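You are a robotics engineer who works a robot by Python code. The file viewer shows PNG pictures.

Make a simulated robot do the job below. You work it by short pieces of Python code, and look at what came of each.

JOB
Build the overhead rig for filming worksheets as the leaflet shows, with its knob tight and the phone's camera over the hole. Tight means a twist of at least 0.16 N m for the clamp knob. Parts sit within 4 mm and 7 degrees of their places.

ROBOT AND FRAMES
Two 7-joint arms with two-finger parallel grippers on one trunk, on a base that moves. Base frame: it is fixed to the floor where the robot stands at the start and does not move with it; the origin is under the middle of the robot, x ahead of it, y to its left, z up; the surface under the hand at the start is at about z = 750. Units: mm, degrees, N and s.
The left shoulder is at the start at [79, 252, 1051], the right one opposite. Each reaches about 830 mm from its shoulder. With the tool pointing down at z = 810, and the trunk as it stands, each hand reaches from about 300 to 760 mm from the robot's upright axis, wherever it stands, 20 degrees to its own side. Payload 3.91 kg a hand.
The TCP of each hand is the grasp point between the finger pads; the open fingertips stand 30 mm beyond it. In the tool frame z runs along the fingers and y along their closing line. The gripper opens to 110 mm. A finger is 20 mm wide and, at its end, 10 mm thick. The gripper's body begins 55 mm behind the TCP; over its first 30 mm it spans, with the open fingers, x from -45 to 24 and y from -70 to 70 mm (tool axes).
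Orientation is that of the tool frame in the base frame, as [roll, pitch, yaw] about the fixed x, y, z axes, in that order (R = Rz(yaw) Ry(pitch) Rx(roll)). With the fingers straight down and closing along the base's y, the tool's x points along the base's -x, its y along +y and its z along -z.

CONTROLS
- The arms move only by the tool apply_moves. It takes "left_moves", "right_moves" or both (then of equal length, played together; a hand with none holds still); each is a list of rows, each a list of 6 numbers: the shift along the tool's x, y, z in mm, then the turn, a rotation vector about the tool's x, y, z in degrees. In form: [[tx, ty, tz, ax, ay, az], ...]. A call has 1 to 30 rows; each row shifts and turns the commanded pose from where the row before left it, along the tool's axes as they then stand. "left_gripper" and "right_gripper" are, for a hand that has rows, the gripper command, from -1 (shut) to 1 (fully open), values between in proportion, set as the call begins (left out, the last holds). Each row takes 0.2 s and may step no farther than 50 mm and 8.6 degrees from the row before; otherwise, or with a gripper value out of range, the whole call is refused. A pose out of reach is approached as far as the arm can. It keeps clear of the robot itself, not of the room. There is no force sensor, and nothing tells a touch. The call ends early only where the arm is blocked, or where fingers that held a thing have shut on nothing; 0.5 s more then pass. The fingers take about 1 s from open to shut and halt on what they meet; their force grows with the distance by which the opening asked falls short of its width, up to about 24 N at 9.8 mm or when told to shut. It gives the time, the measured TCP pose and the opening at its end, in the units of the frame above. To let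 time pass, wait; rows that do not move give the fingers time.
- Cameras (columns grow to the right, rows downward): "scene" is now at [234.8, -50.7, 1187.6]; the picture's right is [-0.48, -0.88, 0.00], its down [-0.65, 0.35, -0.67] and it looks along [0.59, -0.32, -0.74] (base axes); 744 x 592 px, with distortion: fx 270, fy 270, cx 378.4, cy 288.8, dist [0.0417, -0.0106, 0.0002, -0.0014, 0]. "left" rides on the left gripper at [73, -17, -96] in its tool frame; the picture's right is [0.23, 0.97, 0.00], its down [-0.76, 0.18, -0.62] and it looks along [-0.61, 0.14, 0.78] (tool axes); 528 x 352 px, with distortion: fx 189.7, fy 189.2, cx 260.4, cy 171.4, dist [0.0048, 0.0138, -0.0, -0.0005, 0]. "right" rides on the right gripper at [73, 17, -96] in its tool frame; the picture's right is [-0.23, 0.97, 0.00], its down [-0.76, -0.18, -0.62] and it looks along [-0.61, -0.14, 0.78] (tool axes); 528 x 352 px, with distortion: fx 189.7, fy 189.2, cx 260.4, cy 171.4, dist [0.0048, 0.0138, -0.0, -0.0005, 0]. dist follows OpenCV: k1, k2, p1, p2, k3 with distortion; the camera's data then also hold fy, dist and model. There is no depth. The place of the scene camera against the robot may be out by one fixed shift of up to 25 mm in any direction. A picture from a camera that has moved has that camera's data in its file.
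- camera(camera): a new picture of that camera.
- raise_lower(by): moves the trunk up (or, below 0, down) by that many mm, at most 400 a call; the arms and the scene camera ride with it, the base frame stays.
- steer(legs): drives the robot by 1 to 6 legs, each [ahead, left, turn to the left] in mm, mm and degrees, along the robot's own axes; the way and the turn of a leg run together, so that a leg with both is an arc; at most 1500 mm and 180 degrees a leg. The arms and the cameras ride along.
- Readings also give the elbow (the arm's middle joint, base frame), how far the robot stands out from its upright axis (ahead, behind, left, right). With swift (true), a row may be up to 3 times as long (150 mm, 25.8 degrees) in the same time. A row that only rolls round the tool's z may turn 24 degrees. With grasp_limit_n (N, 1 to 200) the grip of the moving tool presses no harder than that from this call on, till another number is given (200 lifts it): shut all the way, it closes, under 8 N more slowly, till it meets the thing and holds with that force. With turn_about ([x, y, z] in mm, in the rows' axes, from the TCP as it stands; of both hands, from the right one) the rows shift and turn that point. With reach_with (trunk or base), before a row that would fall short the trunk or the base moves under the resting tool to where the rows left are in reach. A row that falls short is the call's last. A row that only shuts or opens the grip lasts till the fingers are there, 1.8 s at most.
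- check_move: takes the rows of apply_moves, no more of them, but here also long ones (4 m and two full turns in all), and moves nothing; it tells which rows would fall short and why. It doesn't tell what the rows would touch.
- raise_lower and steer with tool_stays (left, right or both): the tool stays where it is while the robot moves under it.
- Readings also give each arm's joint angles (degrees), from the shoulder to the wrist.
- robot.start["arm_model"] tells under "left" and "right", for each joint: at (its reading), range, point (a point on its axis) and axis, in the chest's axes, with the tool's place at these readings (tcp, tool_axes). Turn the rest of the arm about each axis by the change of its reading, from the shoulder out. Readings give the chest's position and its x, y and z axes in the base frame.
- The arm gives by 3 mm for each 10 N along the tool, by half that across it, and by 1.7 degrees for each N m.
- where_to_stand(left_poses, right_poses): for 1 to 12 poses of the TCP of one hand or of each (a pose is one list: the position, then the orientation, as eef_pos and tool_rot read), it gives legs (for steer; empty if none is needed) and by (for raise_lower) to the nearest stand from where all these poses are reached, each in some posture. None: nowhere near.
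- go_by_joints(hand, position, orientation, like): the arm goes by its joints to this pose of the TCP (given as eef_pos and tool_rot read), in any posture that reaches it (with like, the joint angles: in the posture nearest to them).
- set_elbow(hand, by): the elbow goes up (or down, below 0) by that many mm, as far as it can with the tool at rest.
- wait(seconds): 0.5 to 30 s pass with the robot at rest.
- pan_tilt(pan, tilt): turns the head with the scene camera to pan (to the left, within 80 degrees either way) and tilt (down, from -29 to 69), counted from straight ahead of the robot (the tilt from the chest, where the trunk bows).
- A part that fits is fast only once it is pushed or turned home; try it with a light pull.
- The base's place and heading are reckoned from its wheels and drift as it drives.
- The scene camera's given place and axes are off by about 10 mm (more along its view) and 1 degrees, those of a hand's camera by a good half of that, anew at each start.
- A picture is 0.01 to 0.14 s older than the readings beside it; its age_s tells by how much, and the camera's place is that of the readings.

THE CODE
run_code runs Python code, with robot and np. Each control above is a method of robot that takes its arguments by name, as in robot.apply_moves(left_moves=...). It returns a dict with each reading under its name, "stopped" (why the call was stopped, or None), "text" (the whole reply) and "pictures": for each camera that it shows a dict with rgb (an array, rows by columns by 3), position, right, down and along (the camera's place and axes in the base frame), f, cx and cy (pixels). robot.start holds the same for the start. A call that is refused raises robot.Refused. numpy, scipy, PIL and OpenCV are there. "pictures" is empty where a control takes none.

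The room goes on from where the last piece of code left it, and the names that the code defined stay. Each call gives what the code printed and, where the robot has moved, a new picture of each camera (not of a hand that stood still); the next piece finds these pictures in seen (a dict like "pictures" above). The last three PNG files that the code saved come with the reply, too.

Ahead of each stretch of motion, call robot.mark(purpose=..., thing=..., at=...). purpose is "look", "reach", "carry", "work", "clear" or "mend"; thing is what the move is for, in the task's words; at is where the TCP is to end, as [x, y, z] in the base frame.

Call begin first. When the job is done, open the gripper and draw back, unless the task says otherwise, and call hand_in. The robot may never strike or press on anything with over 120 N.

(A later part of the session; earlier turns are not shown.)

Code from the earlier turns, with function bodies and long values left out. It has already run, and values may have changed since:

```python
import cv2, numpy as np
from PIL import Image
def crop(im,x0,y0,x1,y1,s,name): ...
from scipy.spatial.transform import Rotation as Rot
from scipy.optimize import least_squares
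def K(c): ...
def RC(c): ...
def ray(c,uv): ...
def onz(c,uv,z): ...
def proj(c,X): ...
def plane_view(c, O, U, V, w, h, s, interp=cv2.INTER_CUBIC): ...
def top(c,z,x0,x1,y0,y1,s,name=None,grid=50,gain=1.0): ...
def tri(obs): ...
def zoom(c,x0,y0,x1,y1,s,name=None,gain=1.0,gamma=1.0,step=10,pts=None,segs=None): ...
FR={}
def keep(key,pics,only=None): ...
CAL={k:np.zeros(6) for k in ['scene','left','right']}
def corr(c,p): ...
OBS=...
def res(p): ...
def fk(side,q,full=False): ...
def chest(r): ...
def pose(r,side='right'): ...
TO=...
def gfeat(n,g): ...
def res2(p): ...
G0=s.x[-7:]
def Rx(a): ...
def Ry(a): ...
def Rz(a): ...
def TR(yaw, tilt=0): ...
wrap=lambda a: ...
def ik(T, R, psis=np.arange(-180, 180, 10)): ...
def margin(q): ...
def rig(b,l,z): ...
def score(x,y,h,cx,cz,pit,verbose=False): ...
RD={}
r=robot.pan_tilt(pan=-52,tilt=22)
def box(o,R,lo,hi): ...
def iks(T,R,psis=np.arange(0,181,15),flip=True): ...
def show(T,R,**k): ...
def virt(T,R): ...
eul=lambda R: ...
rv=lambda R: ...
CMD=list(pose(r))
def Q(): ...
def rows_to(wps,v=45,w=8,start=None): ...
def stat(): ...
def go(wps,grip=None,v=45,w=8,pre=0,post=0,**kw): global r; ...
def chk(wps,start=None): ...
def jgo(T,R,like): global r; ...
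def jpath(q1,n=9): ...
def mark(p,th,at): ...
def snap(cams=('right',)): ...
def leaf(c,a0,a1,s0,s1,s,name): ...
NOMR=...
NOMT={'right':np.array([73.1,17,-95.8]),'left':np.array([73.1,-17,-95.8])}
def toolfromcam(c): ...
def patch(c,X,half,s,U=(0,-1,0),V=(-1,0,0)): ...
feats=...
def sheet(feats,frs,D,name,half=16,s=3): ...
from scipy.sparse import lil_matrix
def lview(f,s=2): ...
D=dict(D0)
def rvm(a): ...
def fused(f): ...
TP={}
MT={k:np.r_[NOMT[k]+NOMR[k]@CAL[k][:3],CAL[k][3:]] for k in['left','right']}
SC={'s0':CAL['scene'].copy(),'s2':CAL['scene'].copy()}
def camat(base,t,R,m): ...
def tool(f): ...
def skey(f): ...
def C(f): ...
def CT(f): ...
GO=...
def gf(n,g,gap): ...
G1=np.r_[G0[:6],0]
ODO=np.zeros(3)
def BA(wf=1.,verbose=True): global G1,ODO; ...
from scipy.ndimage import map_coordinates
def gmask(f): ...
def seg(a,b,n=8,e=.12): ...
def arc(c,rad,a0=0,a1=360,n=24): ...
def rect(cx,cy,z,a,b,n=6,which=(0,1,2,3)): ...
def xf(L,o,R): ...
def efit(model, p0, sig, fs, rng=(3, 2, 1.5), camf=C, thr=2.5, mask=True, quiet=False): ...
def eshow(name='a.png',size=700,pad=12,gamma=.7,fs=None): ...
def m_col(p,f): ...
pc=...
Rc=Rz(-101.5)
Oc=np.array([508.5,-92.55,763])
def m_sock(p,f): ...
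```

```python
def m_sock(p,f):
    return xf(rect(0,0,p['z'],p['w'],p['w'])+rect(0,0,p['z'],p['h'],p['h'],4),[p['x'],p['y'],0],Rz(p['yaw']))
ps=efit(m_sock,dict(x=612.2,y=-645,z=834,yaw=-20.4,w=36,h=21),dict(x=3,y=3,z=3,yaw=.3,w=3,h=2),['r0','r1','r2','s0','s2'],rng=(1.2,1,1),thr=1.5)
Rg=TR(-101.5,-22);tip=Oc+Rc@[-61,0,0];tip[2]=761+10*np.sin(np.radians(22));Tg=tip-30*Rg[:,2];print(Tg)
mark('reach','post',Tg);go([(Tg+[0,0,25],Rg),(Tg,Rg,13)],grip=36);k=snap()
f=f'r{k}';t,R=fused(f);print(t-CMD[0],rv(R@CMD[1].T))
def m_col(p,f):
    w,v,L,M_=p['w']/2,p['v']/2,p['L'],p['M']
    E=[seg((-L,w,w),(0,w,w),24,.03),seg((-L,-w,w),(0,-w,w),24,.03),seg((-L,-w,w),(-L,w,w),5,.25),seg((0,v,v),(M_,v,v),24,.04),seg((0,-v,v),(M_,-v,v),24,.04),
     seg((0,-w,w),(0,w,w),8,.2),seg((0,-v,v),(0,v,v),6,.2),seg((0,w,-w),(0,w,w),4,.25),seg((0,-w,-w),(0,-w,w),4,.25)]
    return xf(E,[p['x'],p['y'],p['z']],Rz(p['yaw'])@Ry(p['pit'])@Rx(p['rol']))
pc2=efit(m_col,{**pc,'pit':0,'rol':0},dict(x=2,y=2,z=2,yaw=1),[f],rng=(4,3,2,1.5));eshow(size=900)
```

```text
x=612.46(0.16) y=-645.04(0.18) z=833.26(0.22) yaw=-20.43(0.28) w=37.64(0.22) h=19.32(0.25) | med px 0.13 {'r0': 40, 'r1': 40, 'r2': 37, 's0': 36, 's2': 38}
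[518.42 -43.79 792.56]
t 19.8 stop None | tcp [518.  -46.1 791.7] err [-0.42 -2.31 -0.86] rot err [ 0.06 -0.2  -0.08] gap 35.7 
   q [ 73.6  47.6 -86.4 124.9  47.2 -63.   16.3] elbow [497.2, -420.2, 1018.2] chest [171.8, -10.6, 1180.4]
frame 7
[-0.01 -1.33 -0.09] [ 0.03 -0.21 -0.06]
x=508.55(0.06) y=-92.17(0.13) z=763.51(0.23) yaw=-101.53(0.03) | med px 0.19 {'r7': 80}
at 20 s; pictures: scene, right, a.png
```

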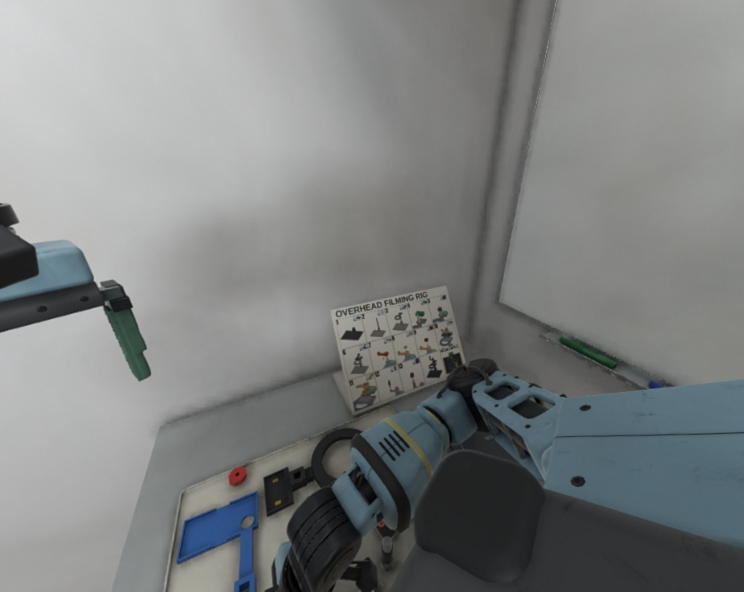

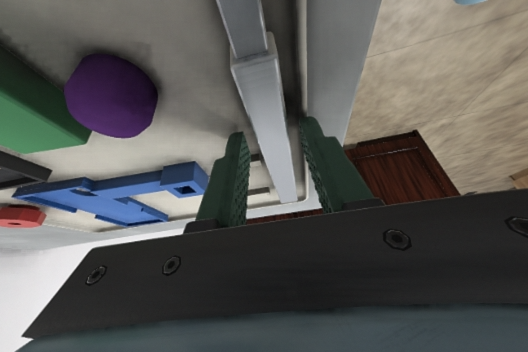

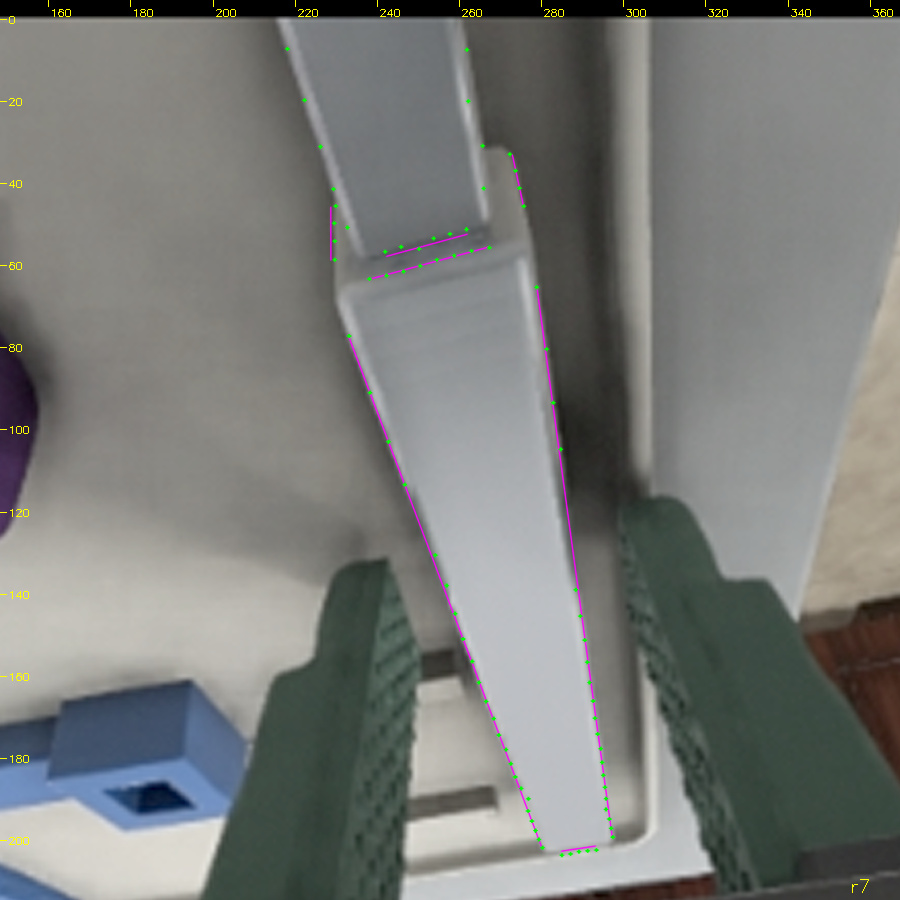

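```python
YB=-20.45;SO=np.array([612.4,-645.05,0])
Ri=TR(YB,68)
t,R=fused('r7');colO=R.T@(np.array([pc2['x'],pc2['y'],763.2])-t);colR=R.T@Rz(pc2['yaw']);footT=colO+colR@[-170,0,0];print(colO,footT)
Thi=rig(0,0,834+25)-Ri@footT;print(Thi)
Rmid=Rg@rvm(rv(Rg.T@Ri)*.5)
path=[(Tg+[0,0,90],Rg),((Tg+Thi)/2*[1,1,0]+[20,0,1000],Rmid),(Thi+[0,0,15],Ri),(Thi,Ri)]
if chk(path+[(Thi-[0,0,100],Ri)]):
    go([],grip=0,pre=1);mark('carry','post',Thi);go([(Tg+[0,0,20],Rg,20),path[0]]);k=snap();f=f'r{k}'
    def m_colT(p,f):
        E=m_col({**pc,'x':0,'y':0,'z':0,'yaw':0,'pit':0,'rol':0},f)
        return xf(xf(E,[p['x'],p['y'],p['z']],Rz(p['yaw'])@Ry(p['pit'])),colO,colR)
    z0=dict(x=0,y=0,z=0,yaw=0,pit=0);sg=dict(x=2,y=2,z=2,yaw=1,pit=2)
    efit(m_colT,z0,sg,['r7'],camf=CT);ph=efit(m_colT,z0,sg,[f],camf=CT);eshow(size=800)
```

```text
[55.55  0.33  9.07] [-102.      0.43   72.93]
[ 584.99 -634.37  980.9 ]
right hand would fall short: row 2, 3, 4 (row 2: joint 4 at its end (1 is at the shoulder); short by 150.0 mm and 27.0 degrees; another posture of the arm reaches the last pose; with reach_with the robot looks for a place from which the rows are in reach)
at 20 s; pictures: scene
```

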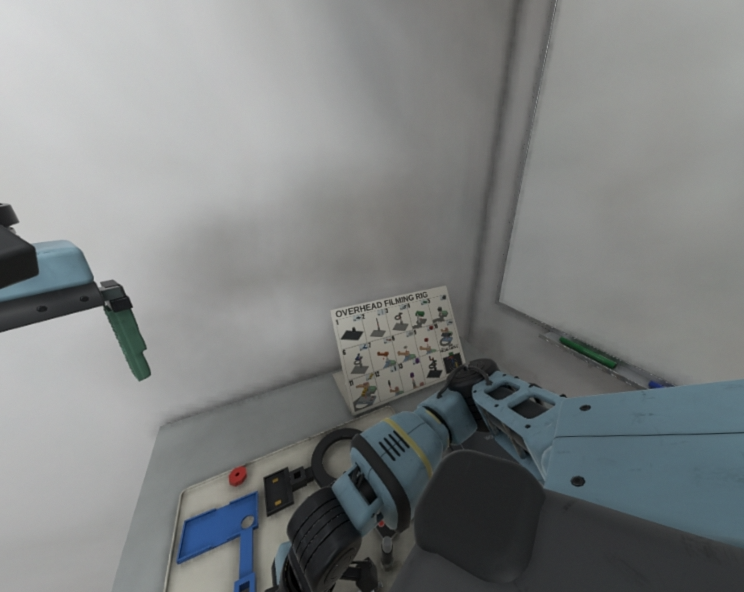

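```python
def yt(R): # yaw, tilt of a TR pose
    yaw=np.degrees(np.arctan2(R[0,1],-R[1,1]));h=Rz(yaw)[:,0];return float(yaw),float(np.degrees(np.arctan2(R[:,2]@h,-R[2,2])))
def swing(A,B,dyaw=None,n=10,br=0,bz=0,zp=1.,yp=1.,tp=1.,bt=0):
    cp,cR=chest(r);S=cp+cR@[20,-252,0]
    def cyl(T,R): d=T-190*R[:,2]-S;return np.array([np.hypot(*d[:2]),np.arctan2(d[1],d[0]),T[2]])
    a,b=cyl(*A[:2]),cyl(*B[:2]);(y0,t0),(y1,t1)=yt(A[1]),yt(B[1]);dy=float(wrap(y1-y0))
    if dyaw is not None: dy+=360*round((dyaw-dy)/360)
    out=[]
    for s in np.linspace(0,1,n+1)[1:-1]:
        R=TR(y0+dy*s**yp,t0+(t1-t0)*s**tp+bt*np.sin(np.pi*s));c=a+(b-a)*s;rad=c[0]+br*np.sin(np.pi*s)
        T=S+[rad*np.cos(c[1]),rad*np.sin(c[1]),0]+190*R[:,2];sz=1-(1-s)**zp if b[2]>a[2] else s**zp
        T[2]=a[2]+(b[2]-a[2])*sz+bz*np.sin(np.pi*s);out.append((T,R))
    return out+[B]
def dp(wps,q0=None,verbose=True):
    # best continuous joint path over elbow angles
    cp,cR=chest(r);prev=[(0,np.array(Q() if q0 is None else q0),[])]
    for wp in wps:
        cur=[]
        for q,ps,e in ik(cR.T@(wp[0]-cp),cR.T@wp[1],np.arange(0,151,5)):
            m=margin(q)
            if m<0: continue
            c,qq,h=min(prev,key=lambda x:x[0]+((x[1]-q)**2).sum());cur.append((c+((qq-q)**2).sum()+3000/(m+2),q,h+[(q,ps,m,abs(qq-q).max(),cp+cR@e)]))
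        if not cur: print('no IK at',wp[0]);return None
        prev=cur
    h=min(prev,key=lambda x:x[0])[2]
    if verbose:
        for wp,(q,ps,m,st,e) in zip(wps,h): print('  T',np.round(wp[0]),np.round(yt(wp[1])),'q',q.round(),'psi',ps,'marg',round(m),'step',round(st),'elb',e.round())
    return h
def chk(wps):
    rows,_=rows_to(list(wps),v=400,w=90);t=robot.check_move(right_moves=rows[:30])['text'];print(len(rows),t);return t.startswith('every')
A=(Tg+[10,0,70],Rg);sw=swing(A,(Thi,Ri),n=16,br=90,bz=10,zp=1.5)
dp([A]+sw+[(Thi-[0,0,50],Ri),(Thi-[0,0,100],Ri)]);chk([A]+sw+[(Thi-[0,0,100],Ri)])
for T,R in sw[::2]: print((T+R@footT).round(),(T+R@(colO+colR@[100,0,0])).round())
```

```text
T [528. -44. 863.] [-102.  -22.] q [ 75.  48. -76. 131.  56. -73.  15.] psi 80 marg 13 step 11 elb [ 502. -422. 1030.]
  T [553. -78. 875.] [-96. -16.] q [ 72.  50. -66. 128.  64. -82.   1.] psi 75 marg 16 step 13 elb [ 492. -434. 1028.]
  T [ 578. -120.  888.] [-91. -11.] q [ 74.  54. -64. 125.  71. -86. -10.] psi 75 marg 19 step 11 elb [ 490. -450. 1047.]
  T [ 603. -167.  900.] [-86.  -5.] q [ 77.  58. -62. 121.  74. -91. -21.] psi 75 marg 23 step 11 elb [ 484. -467. 1066.]
  T [ 627. -219.  911.] [-81.   1.] q [ 79.  63. -61. 118.  75. -95. -33.] psi 75 marg 20 step 12 elb [ 475. -484. 1084.]
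  T [ 649. -274.  922.] [-76.   6.] q [ 80.  67. -61. 115.  73. -98. -45.] psi 75 marg 17 step 12 elb [ 461. -502. 1100.]
  T [ 667. -331.  932.] [-71.  12.] q [ 79.  72. -60. 112.  70. -98. -57.] psi 75 marg 17 step 12 elb [ 443. -519. 1114.]
  T [ 680. -387.  941.] [-66.  17.] q [ 76.  77. -57. 110.  65. -97. -69.] psi 75 marg 18 step 12 elb [ 422. -535. 1126.]
  T [ 689. -441.  949.] [-61.  23.] q [ 66.  82. -47. 109.  60. -93. -80.] psi 75 marg 22 step 11 elb [ 398. -549. 1135.]
  T [ 692. -491.  956.] [-56.  29.] q [ 70.  89. -55. 108.  58. -84. -86.] psi 80 marg 31 step 9 elb [ 372. -562. 1163.]
  T [ 689. -536.  963.] [-51.  34.] q [ 67.  96. -56. 108.  55. -73. -91.] psi 85 marg 36 step 10 elb [ 345. -571. 1189.]
  T [ 682. -573.  969.] [-46.  40.] q [ 68. 102. -62. 109.  50. -62. -93.] psi 90 marg 35 step 11 elb [ 318. -575. 1213.]
  T [ 669. -602.  973.] [-41.  46.] q [ 81. 107. -78. 110.  43. -54. -95.] psi 90 marg 34 step 15 elb [ 285. -580. 1214.]
  T [ 653. -623.  977.] [-36.  51.] q [ 88. 112. -88. 112.  34. -46. -95.] psi 90 marg 32 step 10 elb [ 251. -581. 1214.]
  T [ 633. -635.  979.] [-31.  57.] q [ 94. 117. -96. 114.  22. -37. -92.] psi 90 marg 30 step 11 elb [ 216. -580. 1212.]
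  T [ 610. -639.  981.] [-26.  62.] q [ 105.  124. -106.  116.   11.  -30.  -93.] psi 85 marg 23 step 11 elb [ 173. -574. 1187.]
  T [ 585. -634.  981.] [-20.  68.] q [ 113.  131. -112.  118.   -1.  -22.  -92.] psi 80 marg 16 step 12 elb [ 131. -561. 1161.]
  T [ 585. -634.  931.] [-20.  68.] q [ 125.  132. -125.  114.   -8.  -21.  -93.] psi 75 marg 15 step 12 elb [ 133. -556. 1113.]
  T [ 585. -634.  881.] [-20.  68.] q [ 136.  134. -135.  108.  -15.  -19.  -92.] psi 70 marg 12 step 11 elb [ 136. -545. 1069.]
18 every row is in reach
[566.  39. 834.] [ 536. -228.  861.]
[596. -59. 836.] [ 613. -317.  915.]
[ 626. -183.  838.] [ 683. -414.  966.]
[ 649. -318.  841.] [ 734. -509. 1012.]
[ 661. -446.  844.] [ 757. -588. 1052.]
[ 659. -551.  847.] [ 748. -642. 1085.]
[ 647. -619.  852.] [ 710. -665. 1110.]
[ 625. -646.  857.] [ 649. -657. 1126.]
at 20 s; pictures: scene
```

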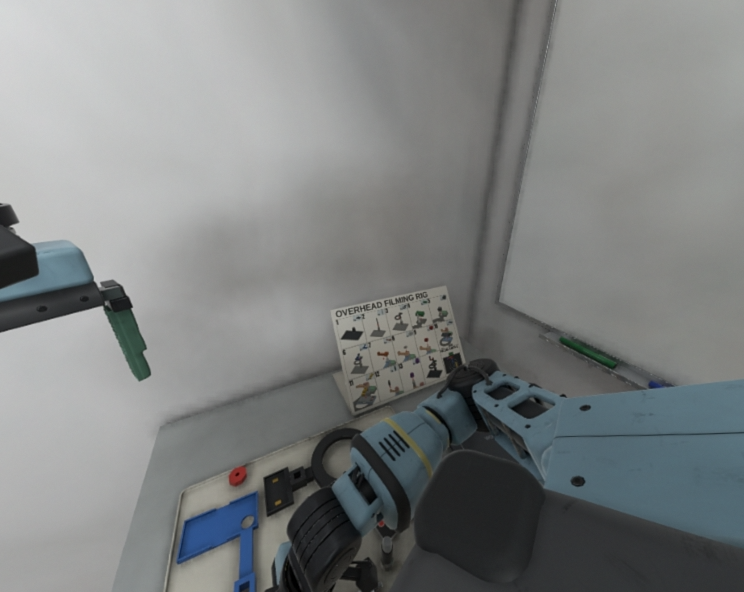

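```python
go([],grip=0,pre=1);mark('carry','post',Thi);go([(Tg+[0,0,20],Rg,20),(*A,30)]);k=snap();f=f'r{k}'
def m_colT(p,f):
    E=m_col({**pc,'x':0,'y':0,'z':0,'yaw':0,'pit':0,'rol':0},f)
    return xf(xf(E,[p['x'],p['y'],p['z']],Rz(p['yaw'])@Ry(p['pit'])),colO,colR)
z0=dict(x=0,y=0,z=0,yaw=0,pit=0);sg=dict(x=2,y=2,z=2,yaw=1,pit=2)
efit(m_colT,z0,sg,['r7'],camf=CT);ph=efit(m_colT,z0,sg,[f],camf=CT);eshow(size=800)
```

```text
t 20.3 stop None | tcp [517.9 -46.  791.6] err [-0.52 -2.21 -0.96] rot err [ 0.06 -0.2  -0.08] gap 19.7 
   q [ 73.6  47.7 -86.4 124.9  47.2 -63.   16.3] elbow [497.2, -420.2, 1018.2] chest [171.9, -10.4, 1180.3]
t 21.3 stop None | tcp [530.3 -45.5 859.6] err [ 1.88 -1.71 -2.96] rot err [-0.12 -0.07 -0.04] gap 19.7 
   q [ 81.2  49.5 -82.7 130.2  56.9 -68.9  16.8] elbow [509.9, -420.5, 1049.4] chest [172.0, -10.3, 1180.4]
frame 8
x=-0.39(0.19) y=0.03(0.05) z=-0.20(0.31) yaw=0.04(0.04) pit=0.49(0.10) | med px 0.18 {'r7': 81}
x=-2.14(0.21) y=0.29(0.03) z=-3.08(0.34) yaw=-0.05(0.04) pit=1.02(0.11) | med px 0.16 {'r8': 71}
at 21 s; pictures: scene, right, a.png
```

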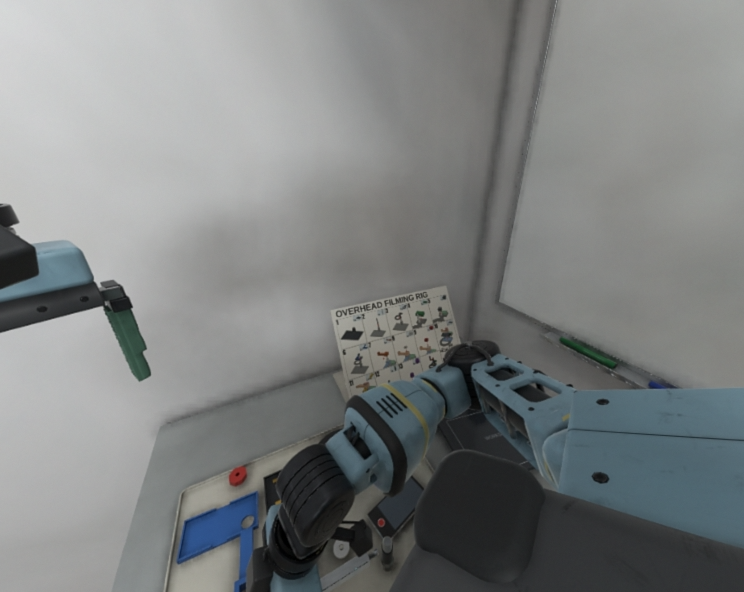

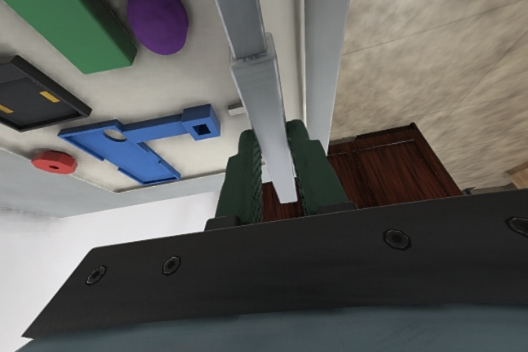

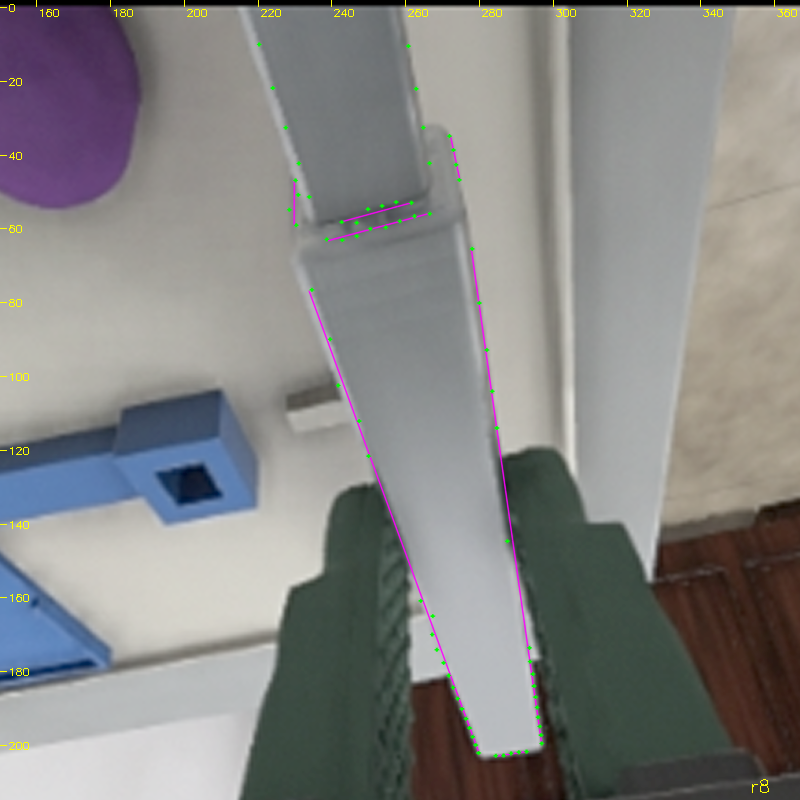

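```python
Thi=rig(0,0,834+12)-Ri@footT
sw=swing(A,(Thi+[0,0,15],Ri),n=16,br=90,bz=25,zp=1.5)+[(Thi,Ri,8)]
if chk(sw+[(Thi-[0,0,90],Ri)]):
    go(sw,v=49,post=1);k=snap(('right','scene'));f=f'r{k}'
    t,R=fused(f);print('fused err',t-CMD[0],rv(R@CMD[1].T),'foot',Rz(YB).T@(t+R@footT-SO))
    sgs=box(SO,Rz(YB),[-19,-19,763],[19,19,833.5])+box(SO,Rz(YB),[-10.3,-10.3,833.4],[10.3,10.3,833.5])
    a=zoom(C(f),230,140,340,230,7,gamma=.6,segs=sgs+box(t+R@colO,R@colR,[-170,-10,-10],[0,10,10]));b=zoom(C(f),230,140,340,230,7,gamma=.6)
    Image.fromarray(np.hstack([a,b])).save('a.png')
    Image.fromarray(np.hstack([zoom(CT(g),205,0,305,110,5,gamma=.8,segs=box(colO,colR,[-1,-10,-10],[0,10,10])) for g in['r7','r8',f]])).save('b.png')
    zoom(C(f's{k}'),440,240,560,420,5,'c.png',gamma=.6,segs=box(t+R@colO,R@colR,[-170,-10,-10],[0,10,10])+box(t+R@colO,R@colR,[0,-7,-7],[85,7,7]))
```

```text
19 every row is in reach
t 27.0 stop None | tcp [ 584.4 -632.6  966.1] err [-0.59  1.77 -1.8 ] rot err [ 0.11 -0.04 -0.07] gap 19.7 
   q [ 116.9  131.2 -116.1  117.1   -2.5  -22.6  -92.2] elbow [129.9, -557.3, 1148.0] chest [172.3, -10.5, 1179.9]
frame 9
fused err [-0.76  1.72 -1.92] [ 0.08 -0.04 -0.15] foot [ -1.3    1.47 844.09]
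at 27 s; pictures: scene, right, a.png, b.png, c.png
```

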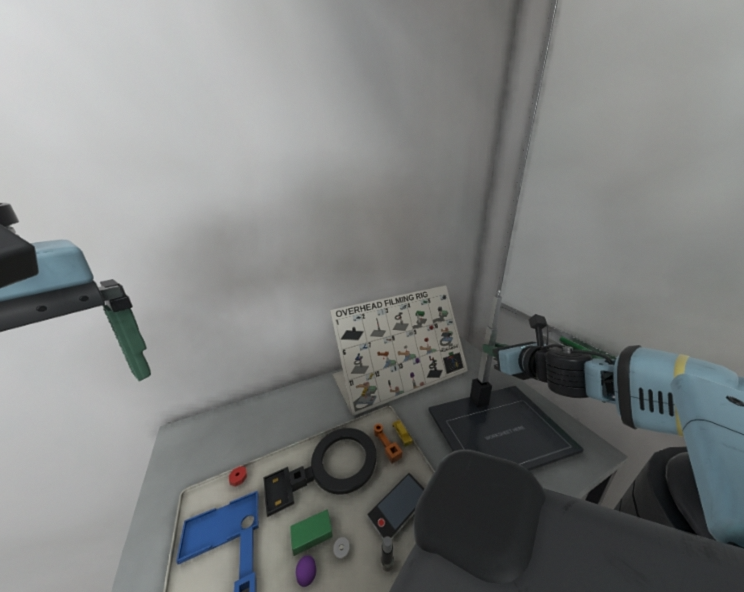

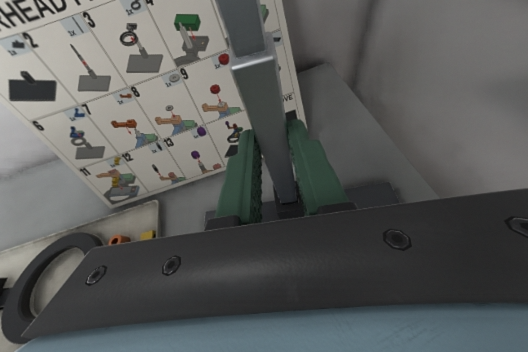

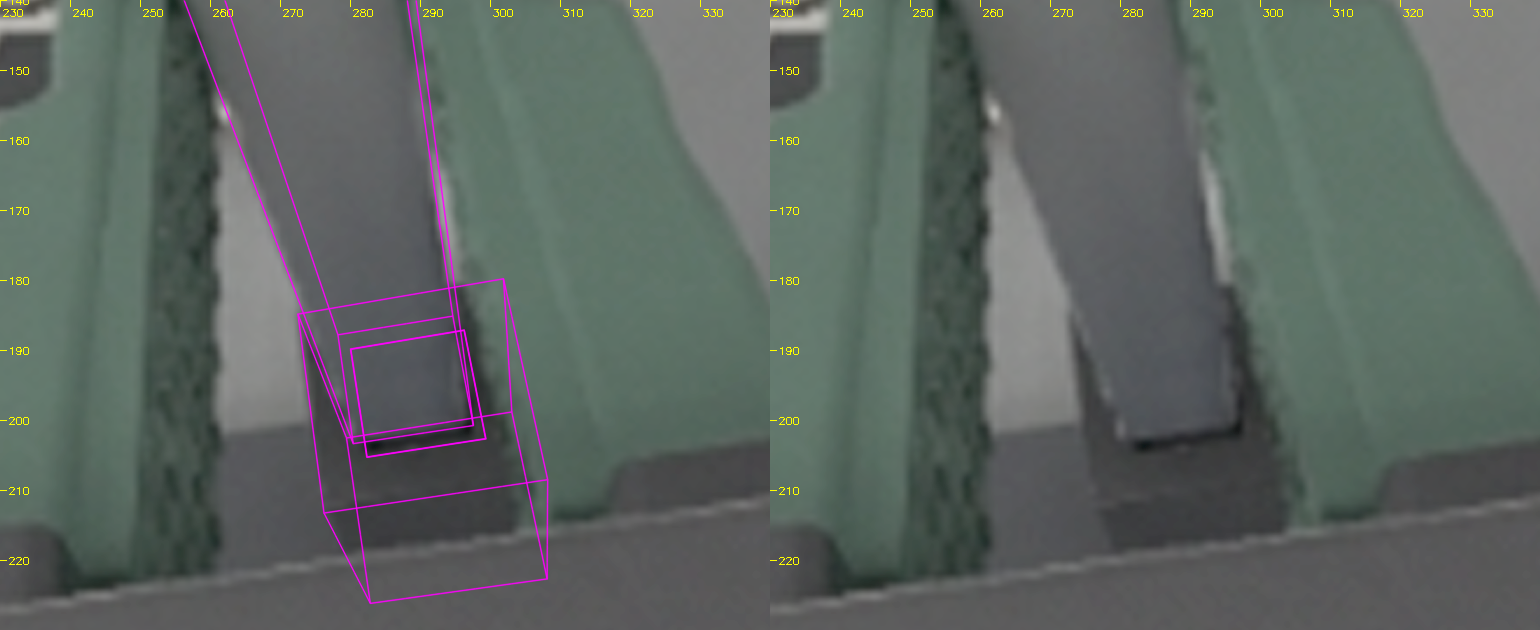

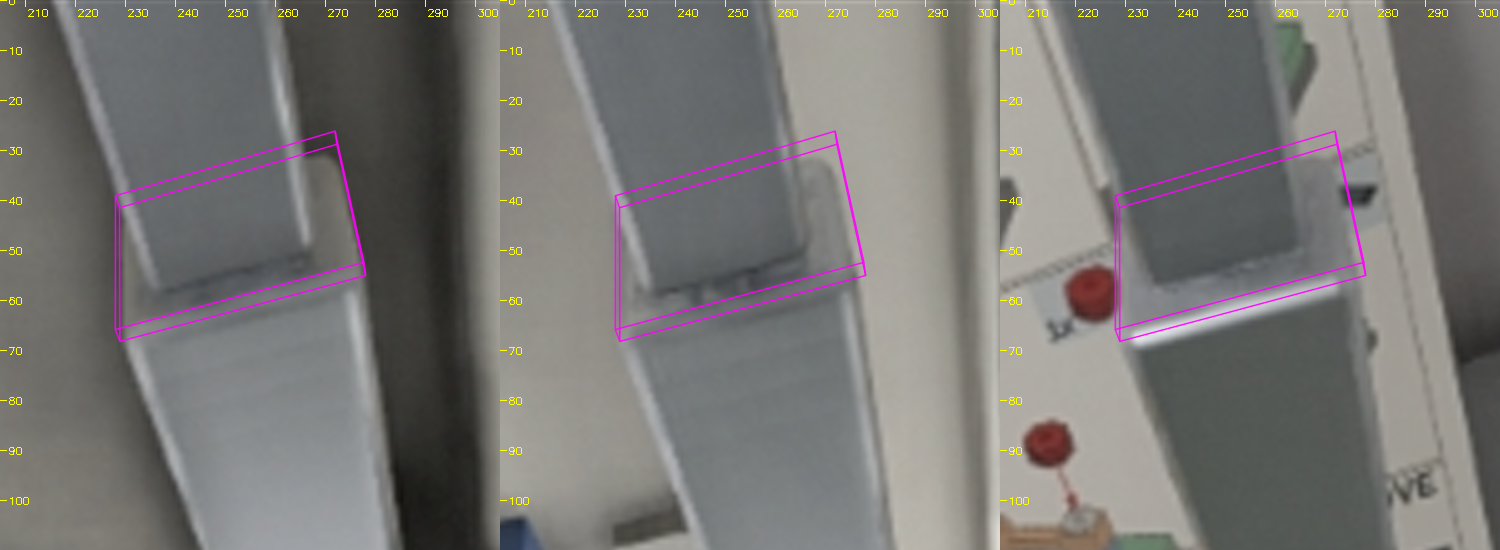

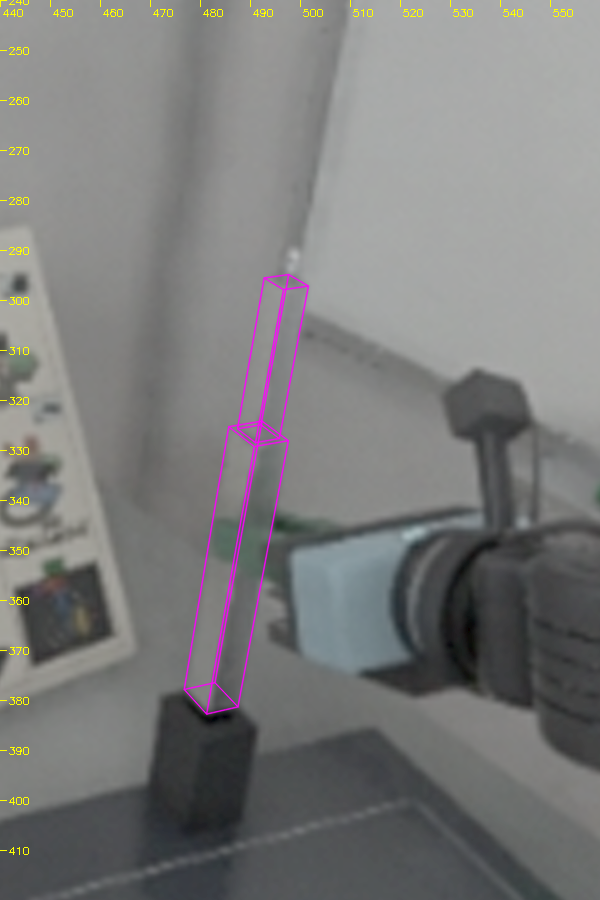

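```python
def rel(b,l,z,**k): return go([(CMD[0]+Rz(YB)@[b,l,z],CMD[1])],**k)
def colview():
    k=snap(('right','scene'));f=f'r{k}'
    t,R=fused(f);print('fused err',Rz(YB).T@(t-CMD[0]),Rz(YB).T@rv(R@CMD[1].T),'foot',Rz(YB).T@(t+R@footT-SO))
    sgs=box(SO,Rz(YB),[-18,-18,763],[18,18,833.5])+box(SO,Rz(YB),[-10.3,-10.3,833.4],[10.3,10.3,833.5])
    a=zoom(C(f),230,110,340,230,7,gamma=.6,segs=sgs+box(t+R@colO,R@colR,[-170,-10,-10],[0,10,10]));b=zoom(C(f),230,110,340,230,7,gamma=.8,gain=3)
    Image.fromarray(np.hstack([a,b])).save('a.png')
rel(1.6,-1.0,-7.5,v=8,post=1);colview()
```

```text
t 27.9 stop None | tcp [ 586.1 -635.6  959.8] err [-0.04  0.26 -0.6 ] rot err [ 0.07 -0.03 -0.16] gap 19.7 
   q [ 118.2  130.9 -117.5  116.    -3.5  -22.3  -91.9] elbow [131.8, -559.9, 1139.5] chest [172.1, -10.5, 1179.9]
frame 10
fused err [-0.72  0.13 -0.79] [ 0.07  0.02 -0.21] foot [  0.84  -0.83 837.7 ]
at 28 s; pictures: scene, right, a.png
```

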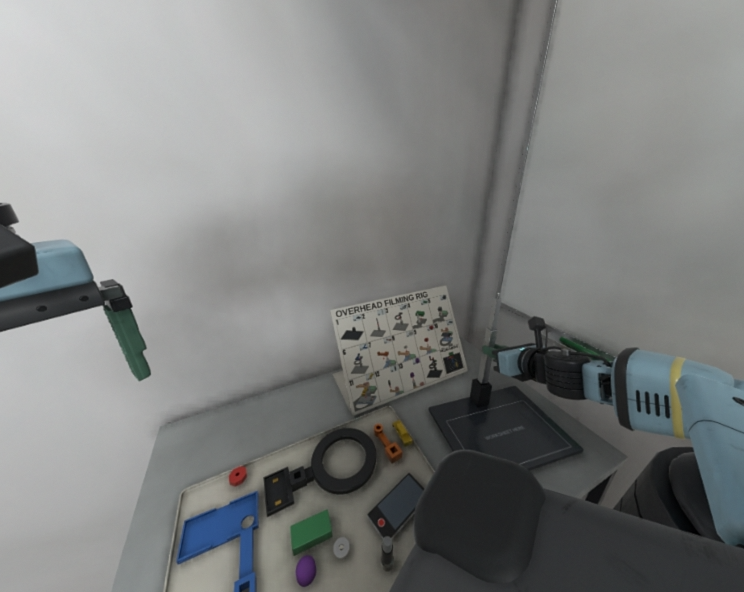

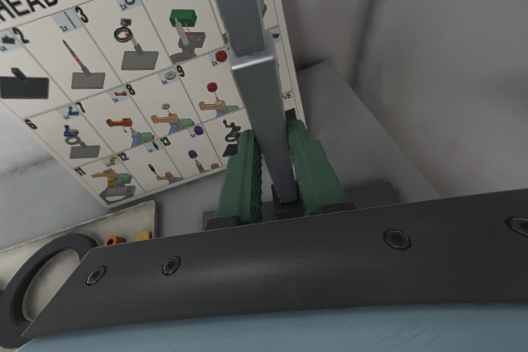

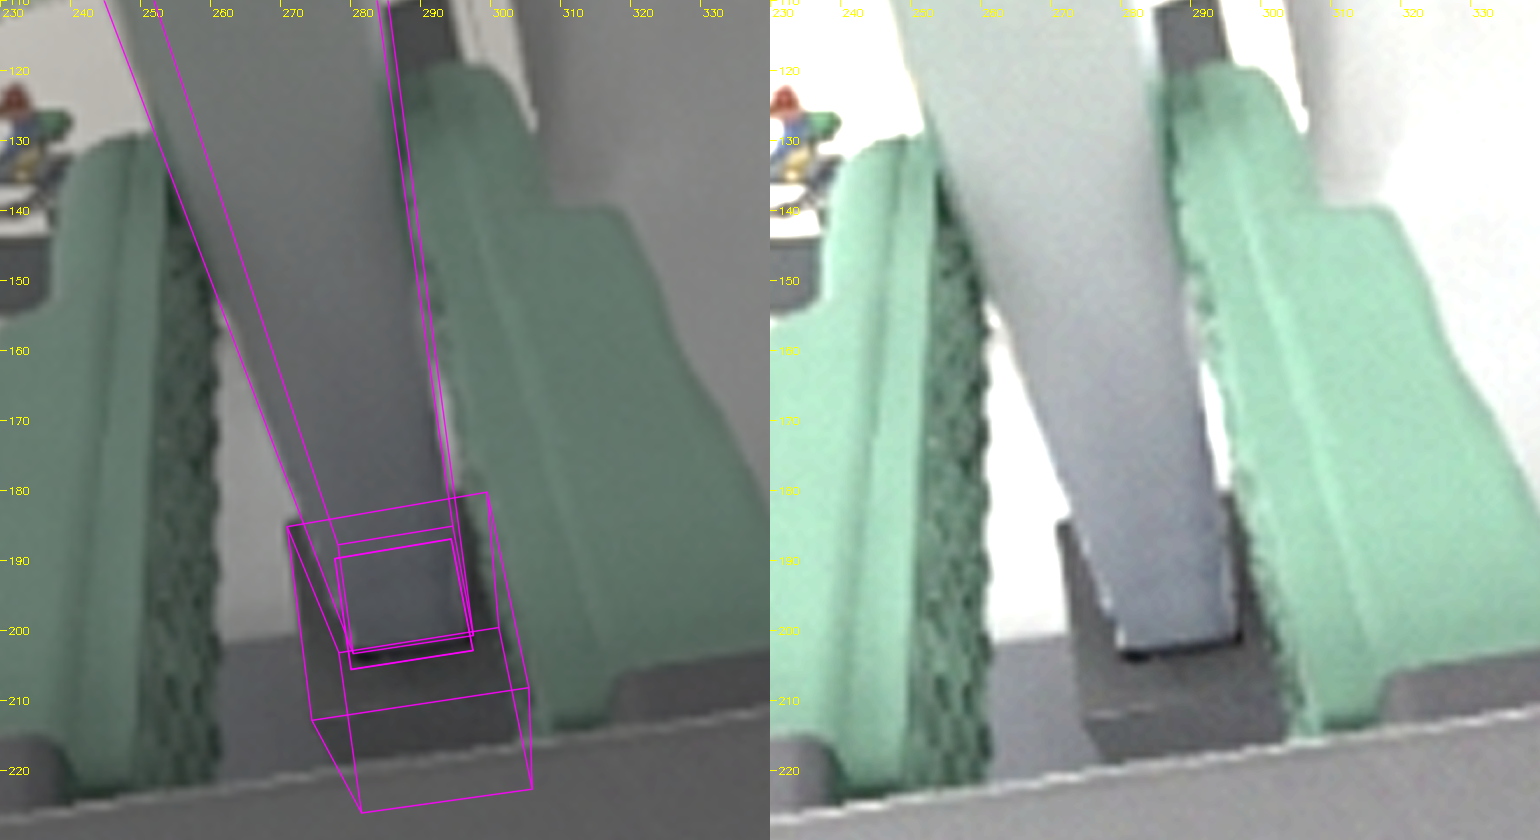

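```python
mark('work','post',rig(0,0,763)-Ri@footT)
T0=CMD[0]+Rz(YB)@[-.5,.2,-2];go([(T0,Ri),(T0-[0,0,12],Ri)],v=4);colview()
```

```text
t 29.0 stop None | tcp [ 585.8 -636.   945.4] err [ 0.06 -0.5  -1.  ] rot err [-0.11 -0.28 -0.25] gap 19.7 
   q [ 121.7  131.3 -121.   115.    -6.6  -22.1  -91.3] elbow [135.9, -556.9, 1127.7] chest [172.3, -10.7, 1179.9]
frame 11
fused err [-0.12 -0.1   0.11] [ 0.03 -0.36 -0.27] foot [  1.74  -0.97 824.79]
at 29 s; pictures: scene, right, a.png
```

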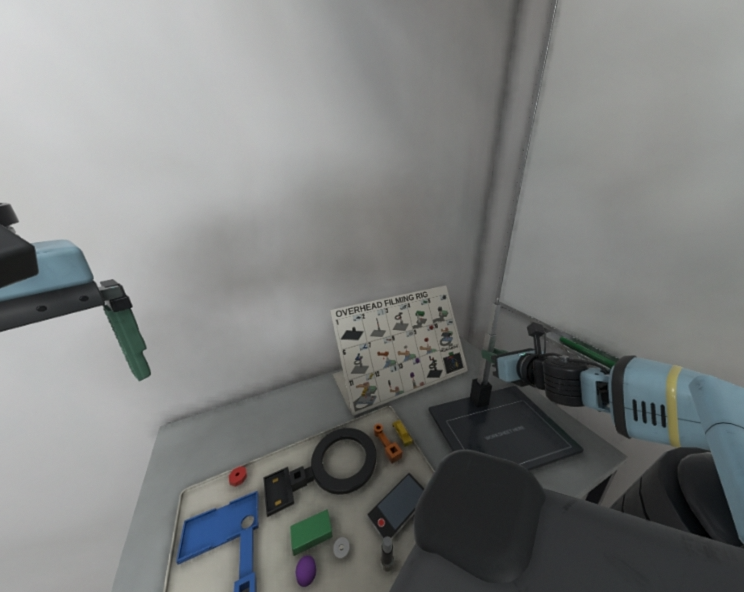

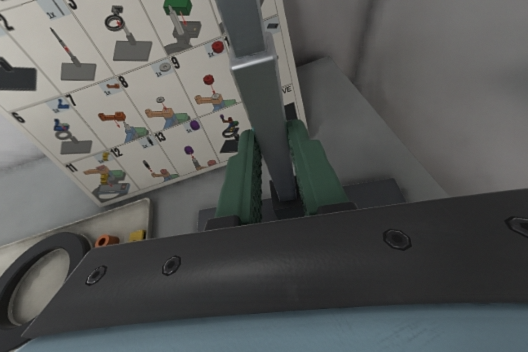

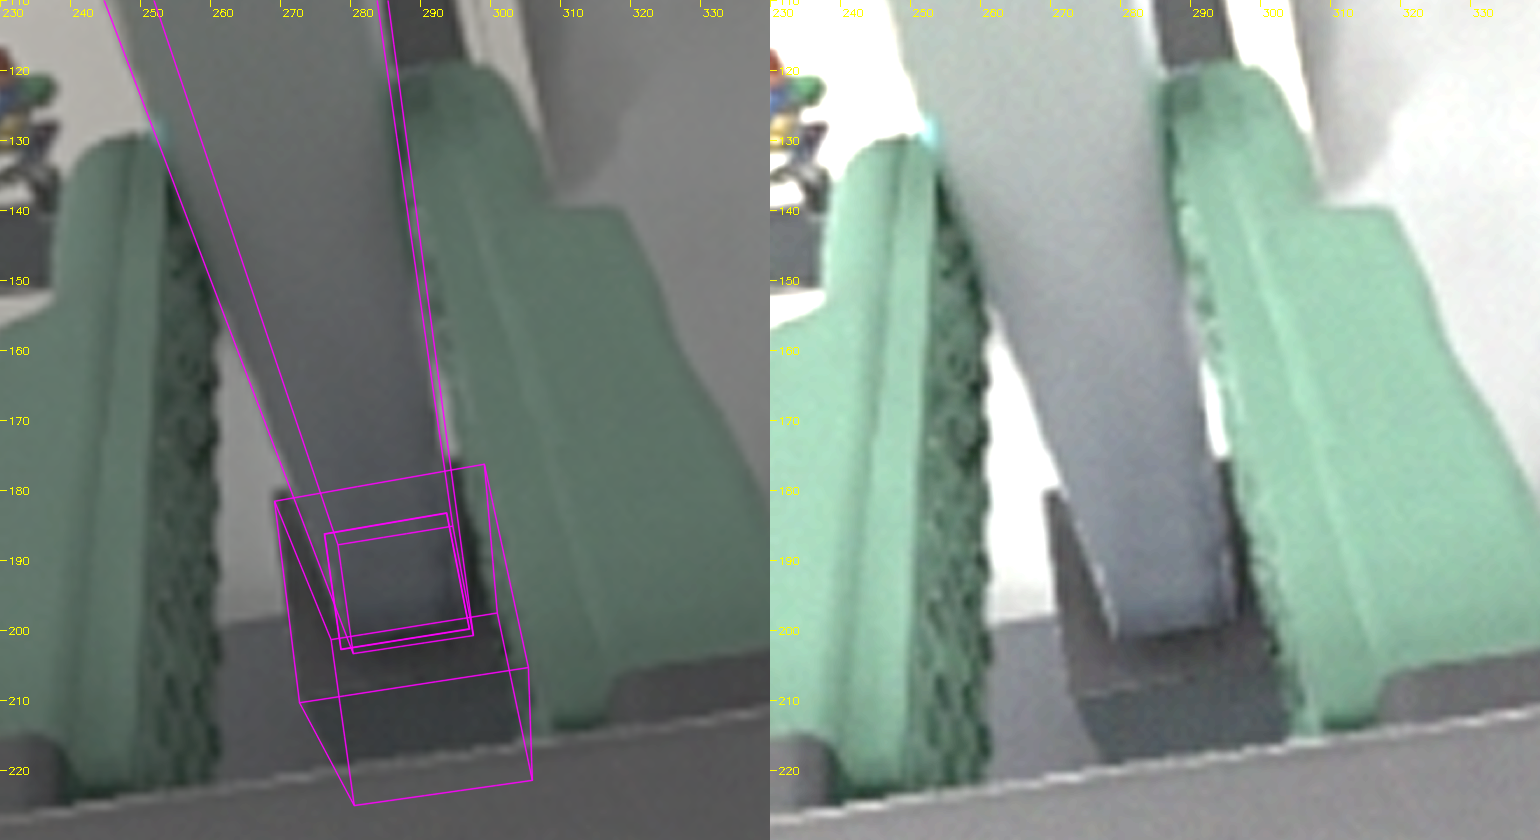

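```python
def now():
    t,R=pose(r);cp,cR=chest(r);T3,R3=fk('right',Q());c=dict(robot.camera(camera='right')['pictures']['right']);c['cam']='right';t2,R2=toolfromcam(c)
    return (t+t2+cp+cR@T3)/3,Rot.from_matrix([R,R2,cR@R3]).mean().as_matrix()
def stat():
    t,R=now();print('t',r['time'],'stop',r['stopped'],'| tcp',t,'err(rig)',Rz(YB).T@(t-CMD[0]),'rot',Rz(YB).T@rv(R@CMD[1].T),'gap',r['right_finger_gap'],'q',Q().round(),'elb',np.round(r['right_elbow']))
def descend(steps,v=12,lag=2.0):
    for d in steps:
        if not rel(0,0,-d,v=v): return False
        if now()[0][2]-CMD[0][2]>lag: print('contact');return True
    return False
descend([36,18,6,4],v=9);colview()
```

```text
t 30.3 stop None | tcp [ 586.46 -635.95  910.11] err(rig) [ 0.83 -0.17 -0.29] rot [ 0.07  0.29 -0.13] gap 19.7 q [ 130.  132. -129.  111.  -11.  -21.  -92.] elb [ 137. -556. 1099.]
t 30.9 stop None | tcp [ 586.5  -635.97  893.55] err(rig) [ 0.87 -0.17  1.15] rot [-0.06 -0.1  -0.29] gap 19.7 q [ 134.  133. -133.  109.  -14.  -20.  -92.] elb [ 136. -549. 1082.]
t 31.4 stop None | tcp [ 585.92 -635.28  886.65] err(rig) [0.08 0.27 0.25] rot [ 0.04 -0.14 -0.22] gap 19.7 q [ 135.  133. -134.  108.  -15.  -20.  -92.] elb [ 138. -544. 1076.]
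t 31.9 stop None | tcp [ 586.18 -635.92  886.  ] err(rig) [ 0.55 -0.24  3.61] rot [-0.02 -0.33 -0.31] gap 19.7 q [ 136.  133. -135.  108.  -16.  -20.  -91.] elb [ 140. -548. 1074.]
contact
frame 12
fused err [ 0.55 -0.24  3.61] [-0.02 -0.33 -0.31] foot [  2.36  -1.24 764.28]
at 32 s; pictures: scene, right, a.png
```

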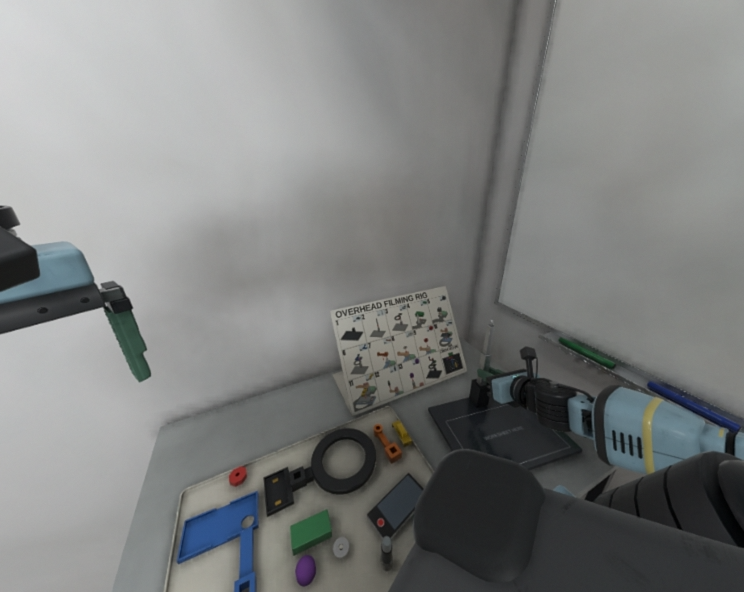

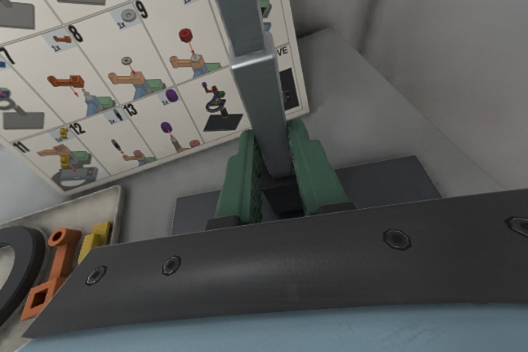

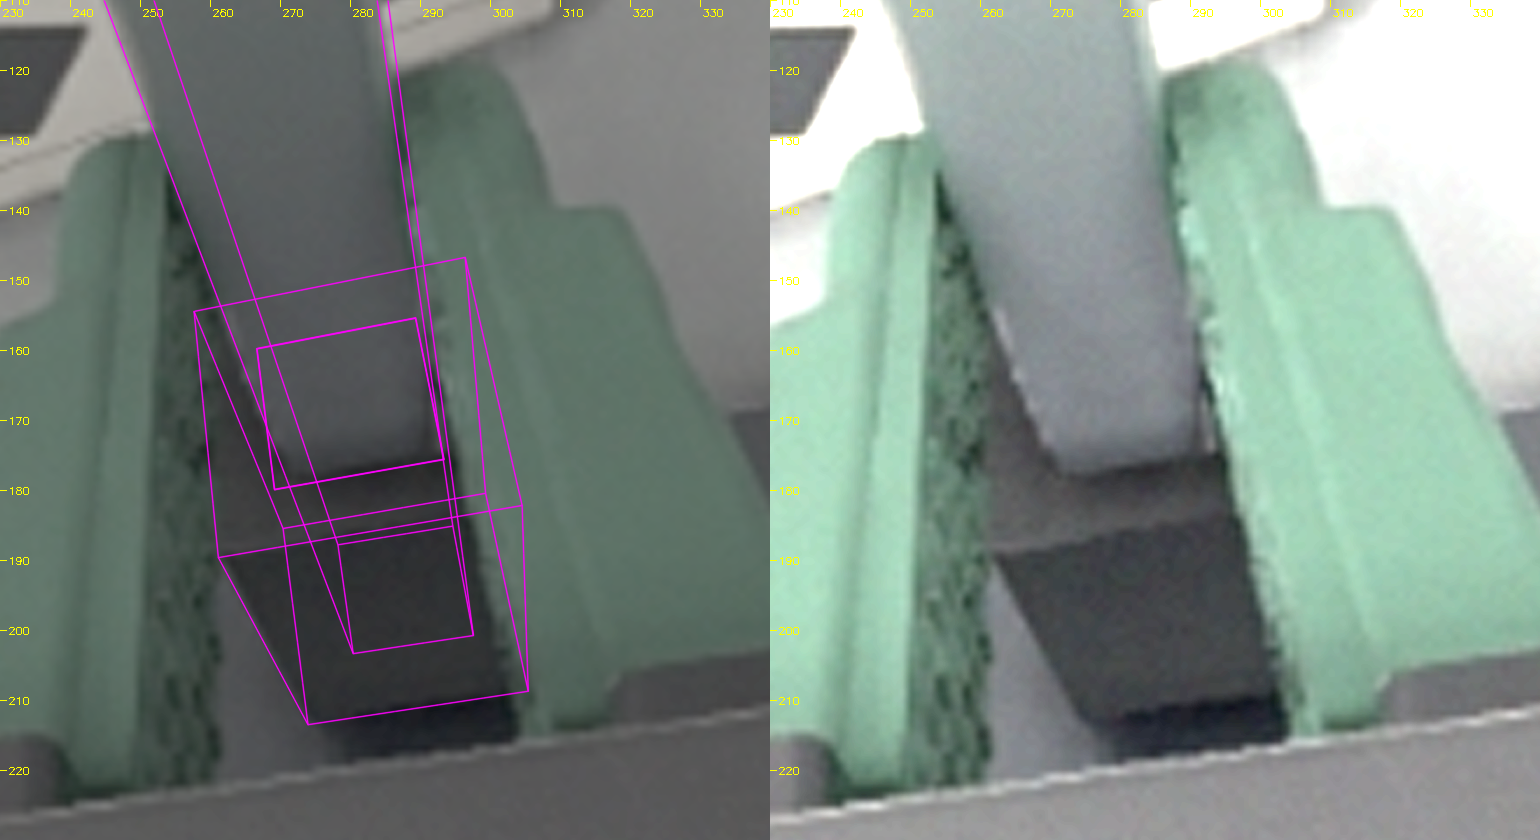

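```python
rel(0,0,-2.5,v=2,post=1);colview()
Image.fromarray(np.hstack([zoom(CT(g),205,0,305,110,5,gamma=.8,segs=box(colO,colR,[-1,-10,-10],[0,10,10])) for g in['r10','r12','r13']])).save('b.png')
```

```text
t 32.5 stop None | tcp [ 585.77 -635.83  885.38] err(rig) [ 0.14 -0.3   5.48] rot [-0.07 -0.75 -0.28] gap 19.7 q [ 136.  134. -135.  108.  -16.  -19.  -91.] elb [ 136. -546. 1070.]
frame 13
fused err [ 0.14 -0.3   5.48] [-0.07 -0.75 -0.28] foot [  2.83  -1.39 763.88]
at 33 s; pictures: scene, a.png, b.png
```

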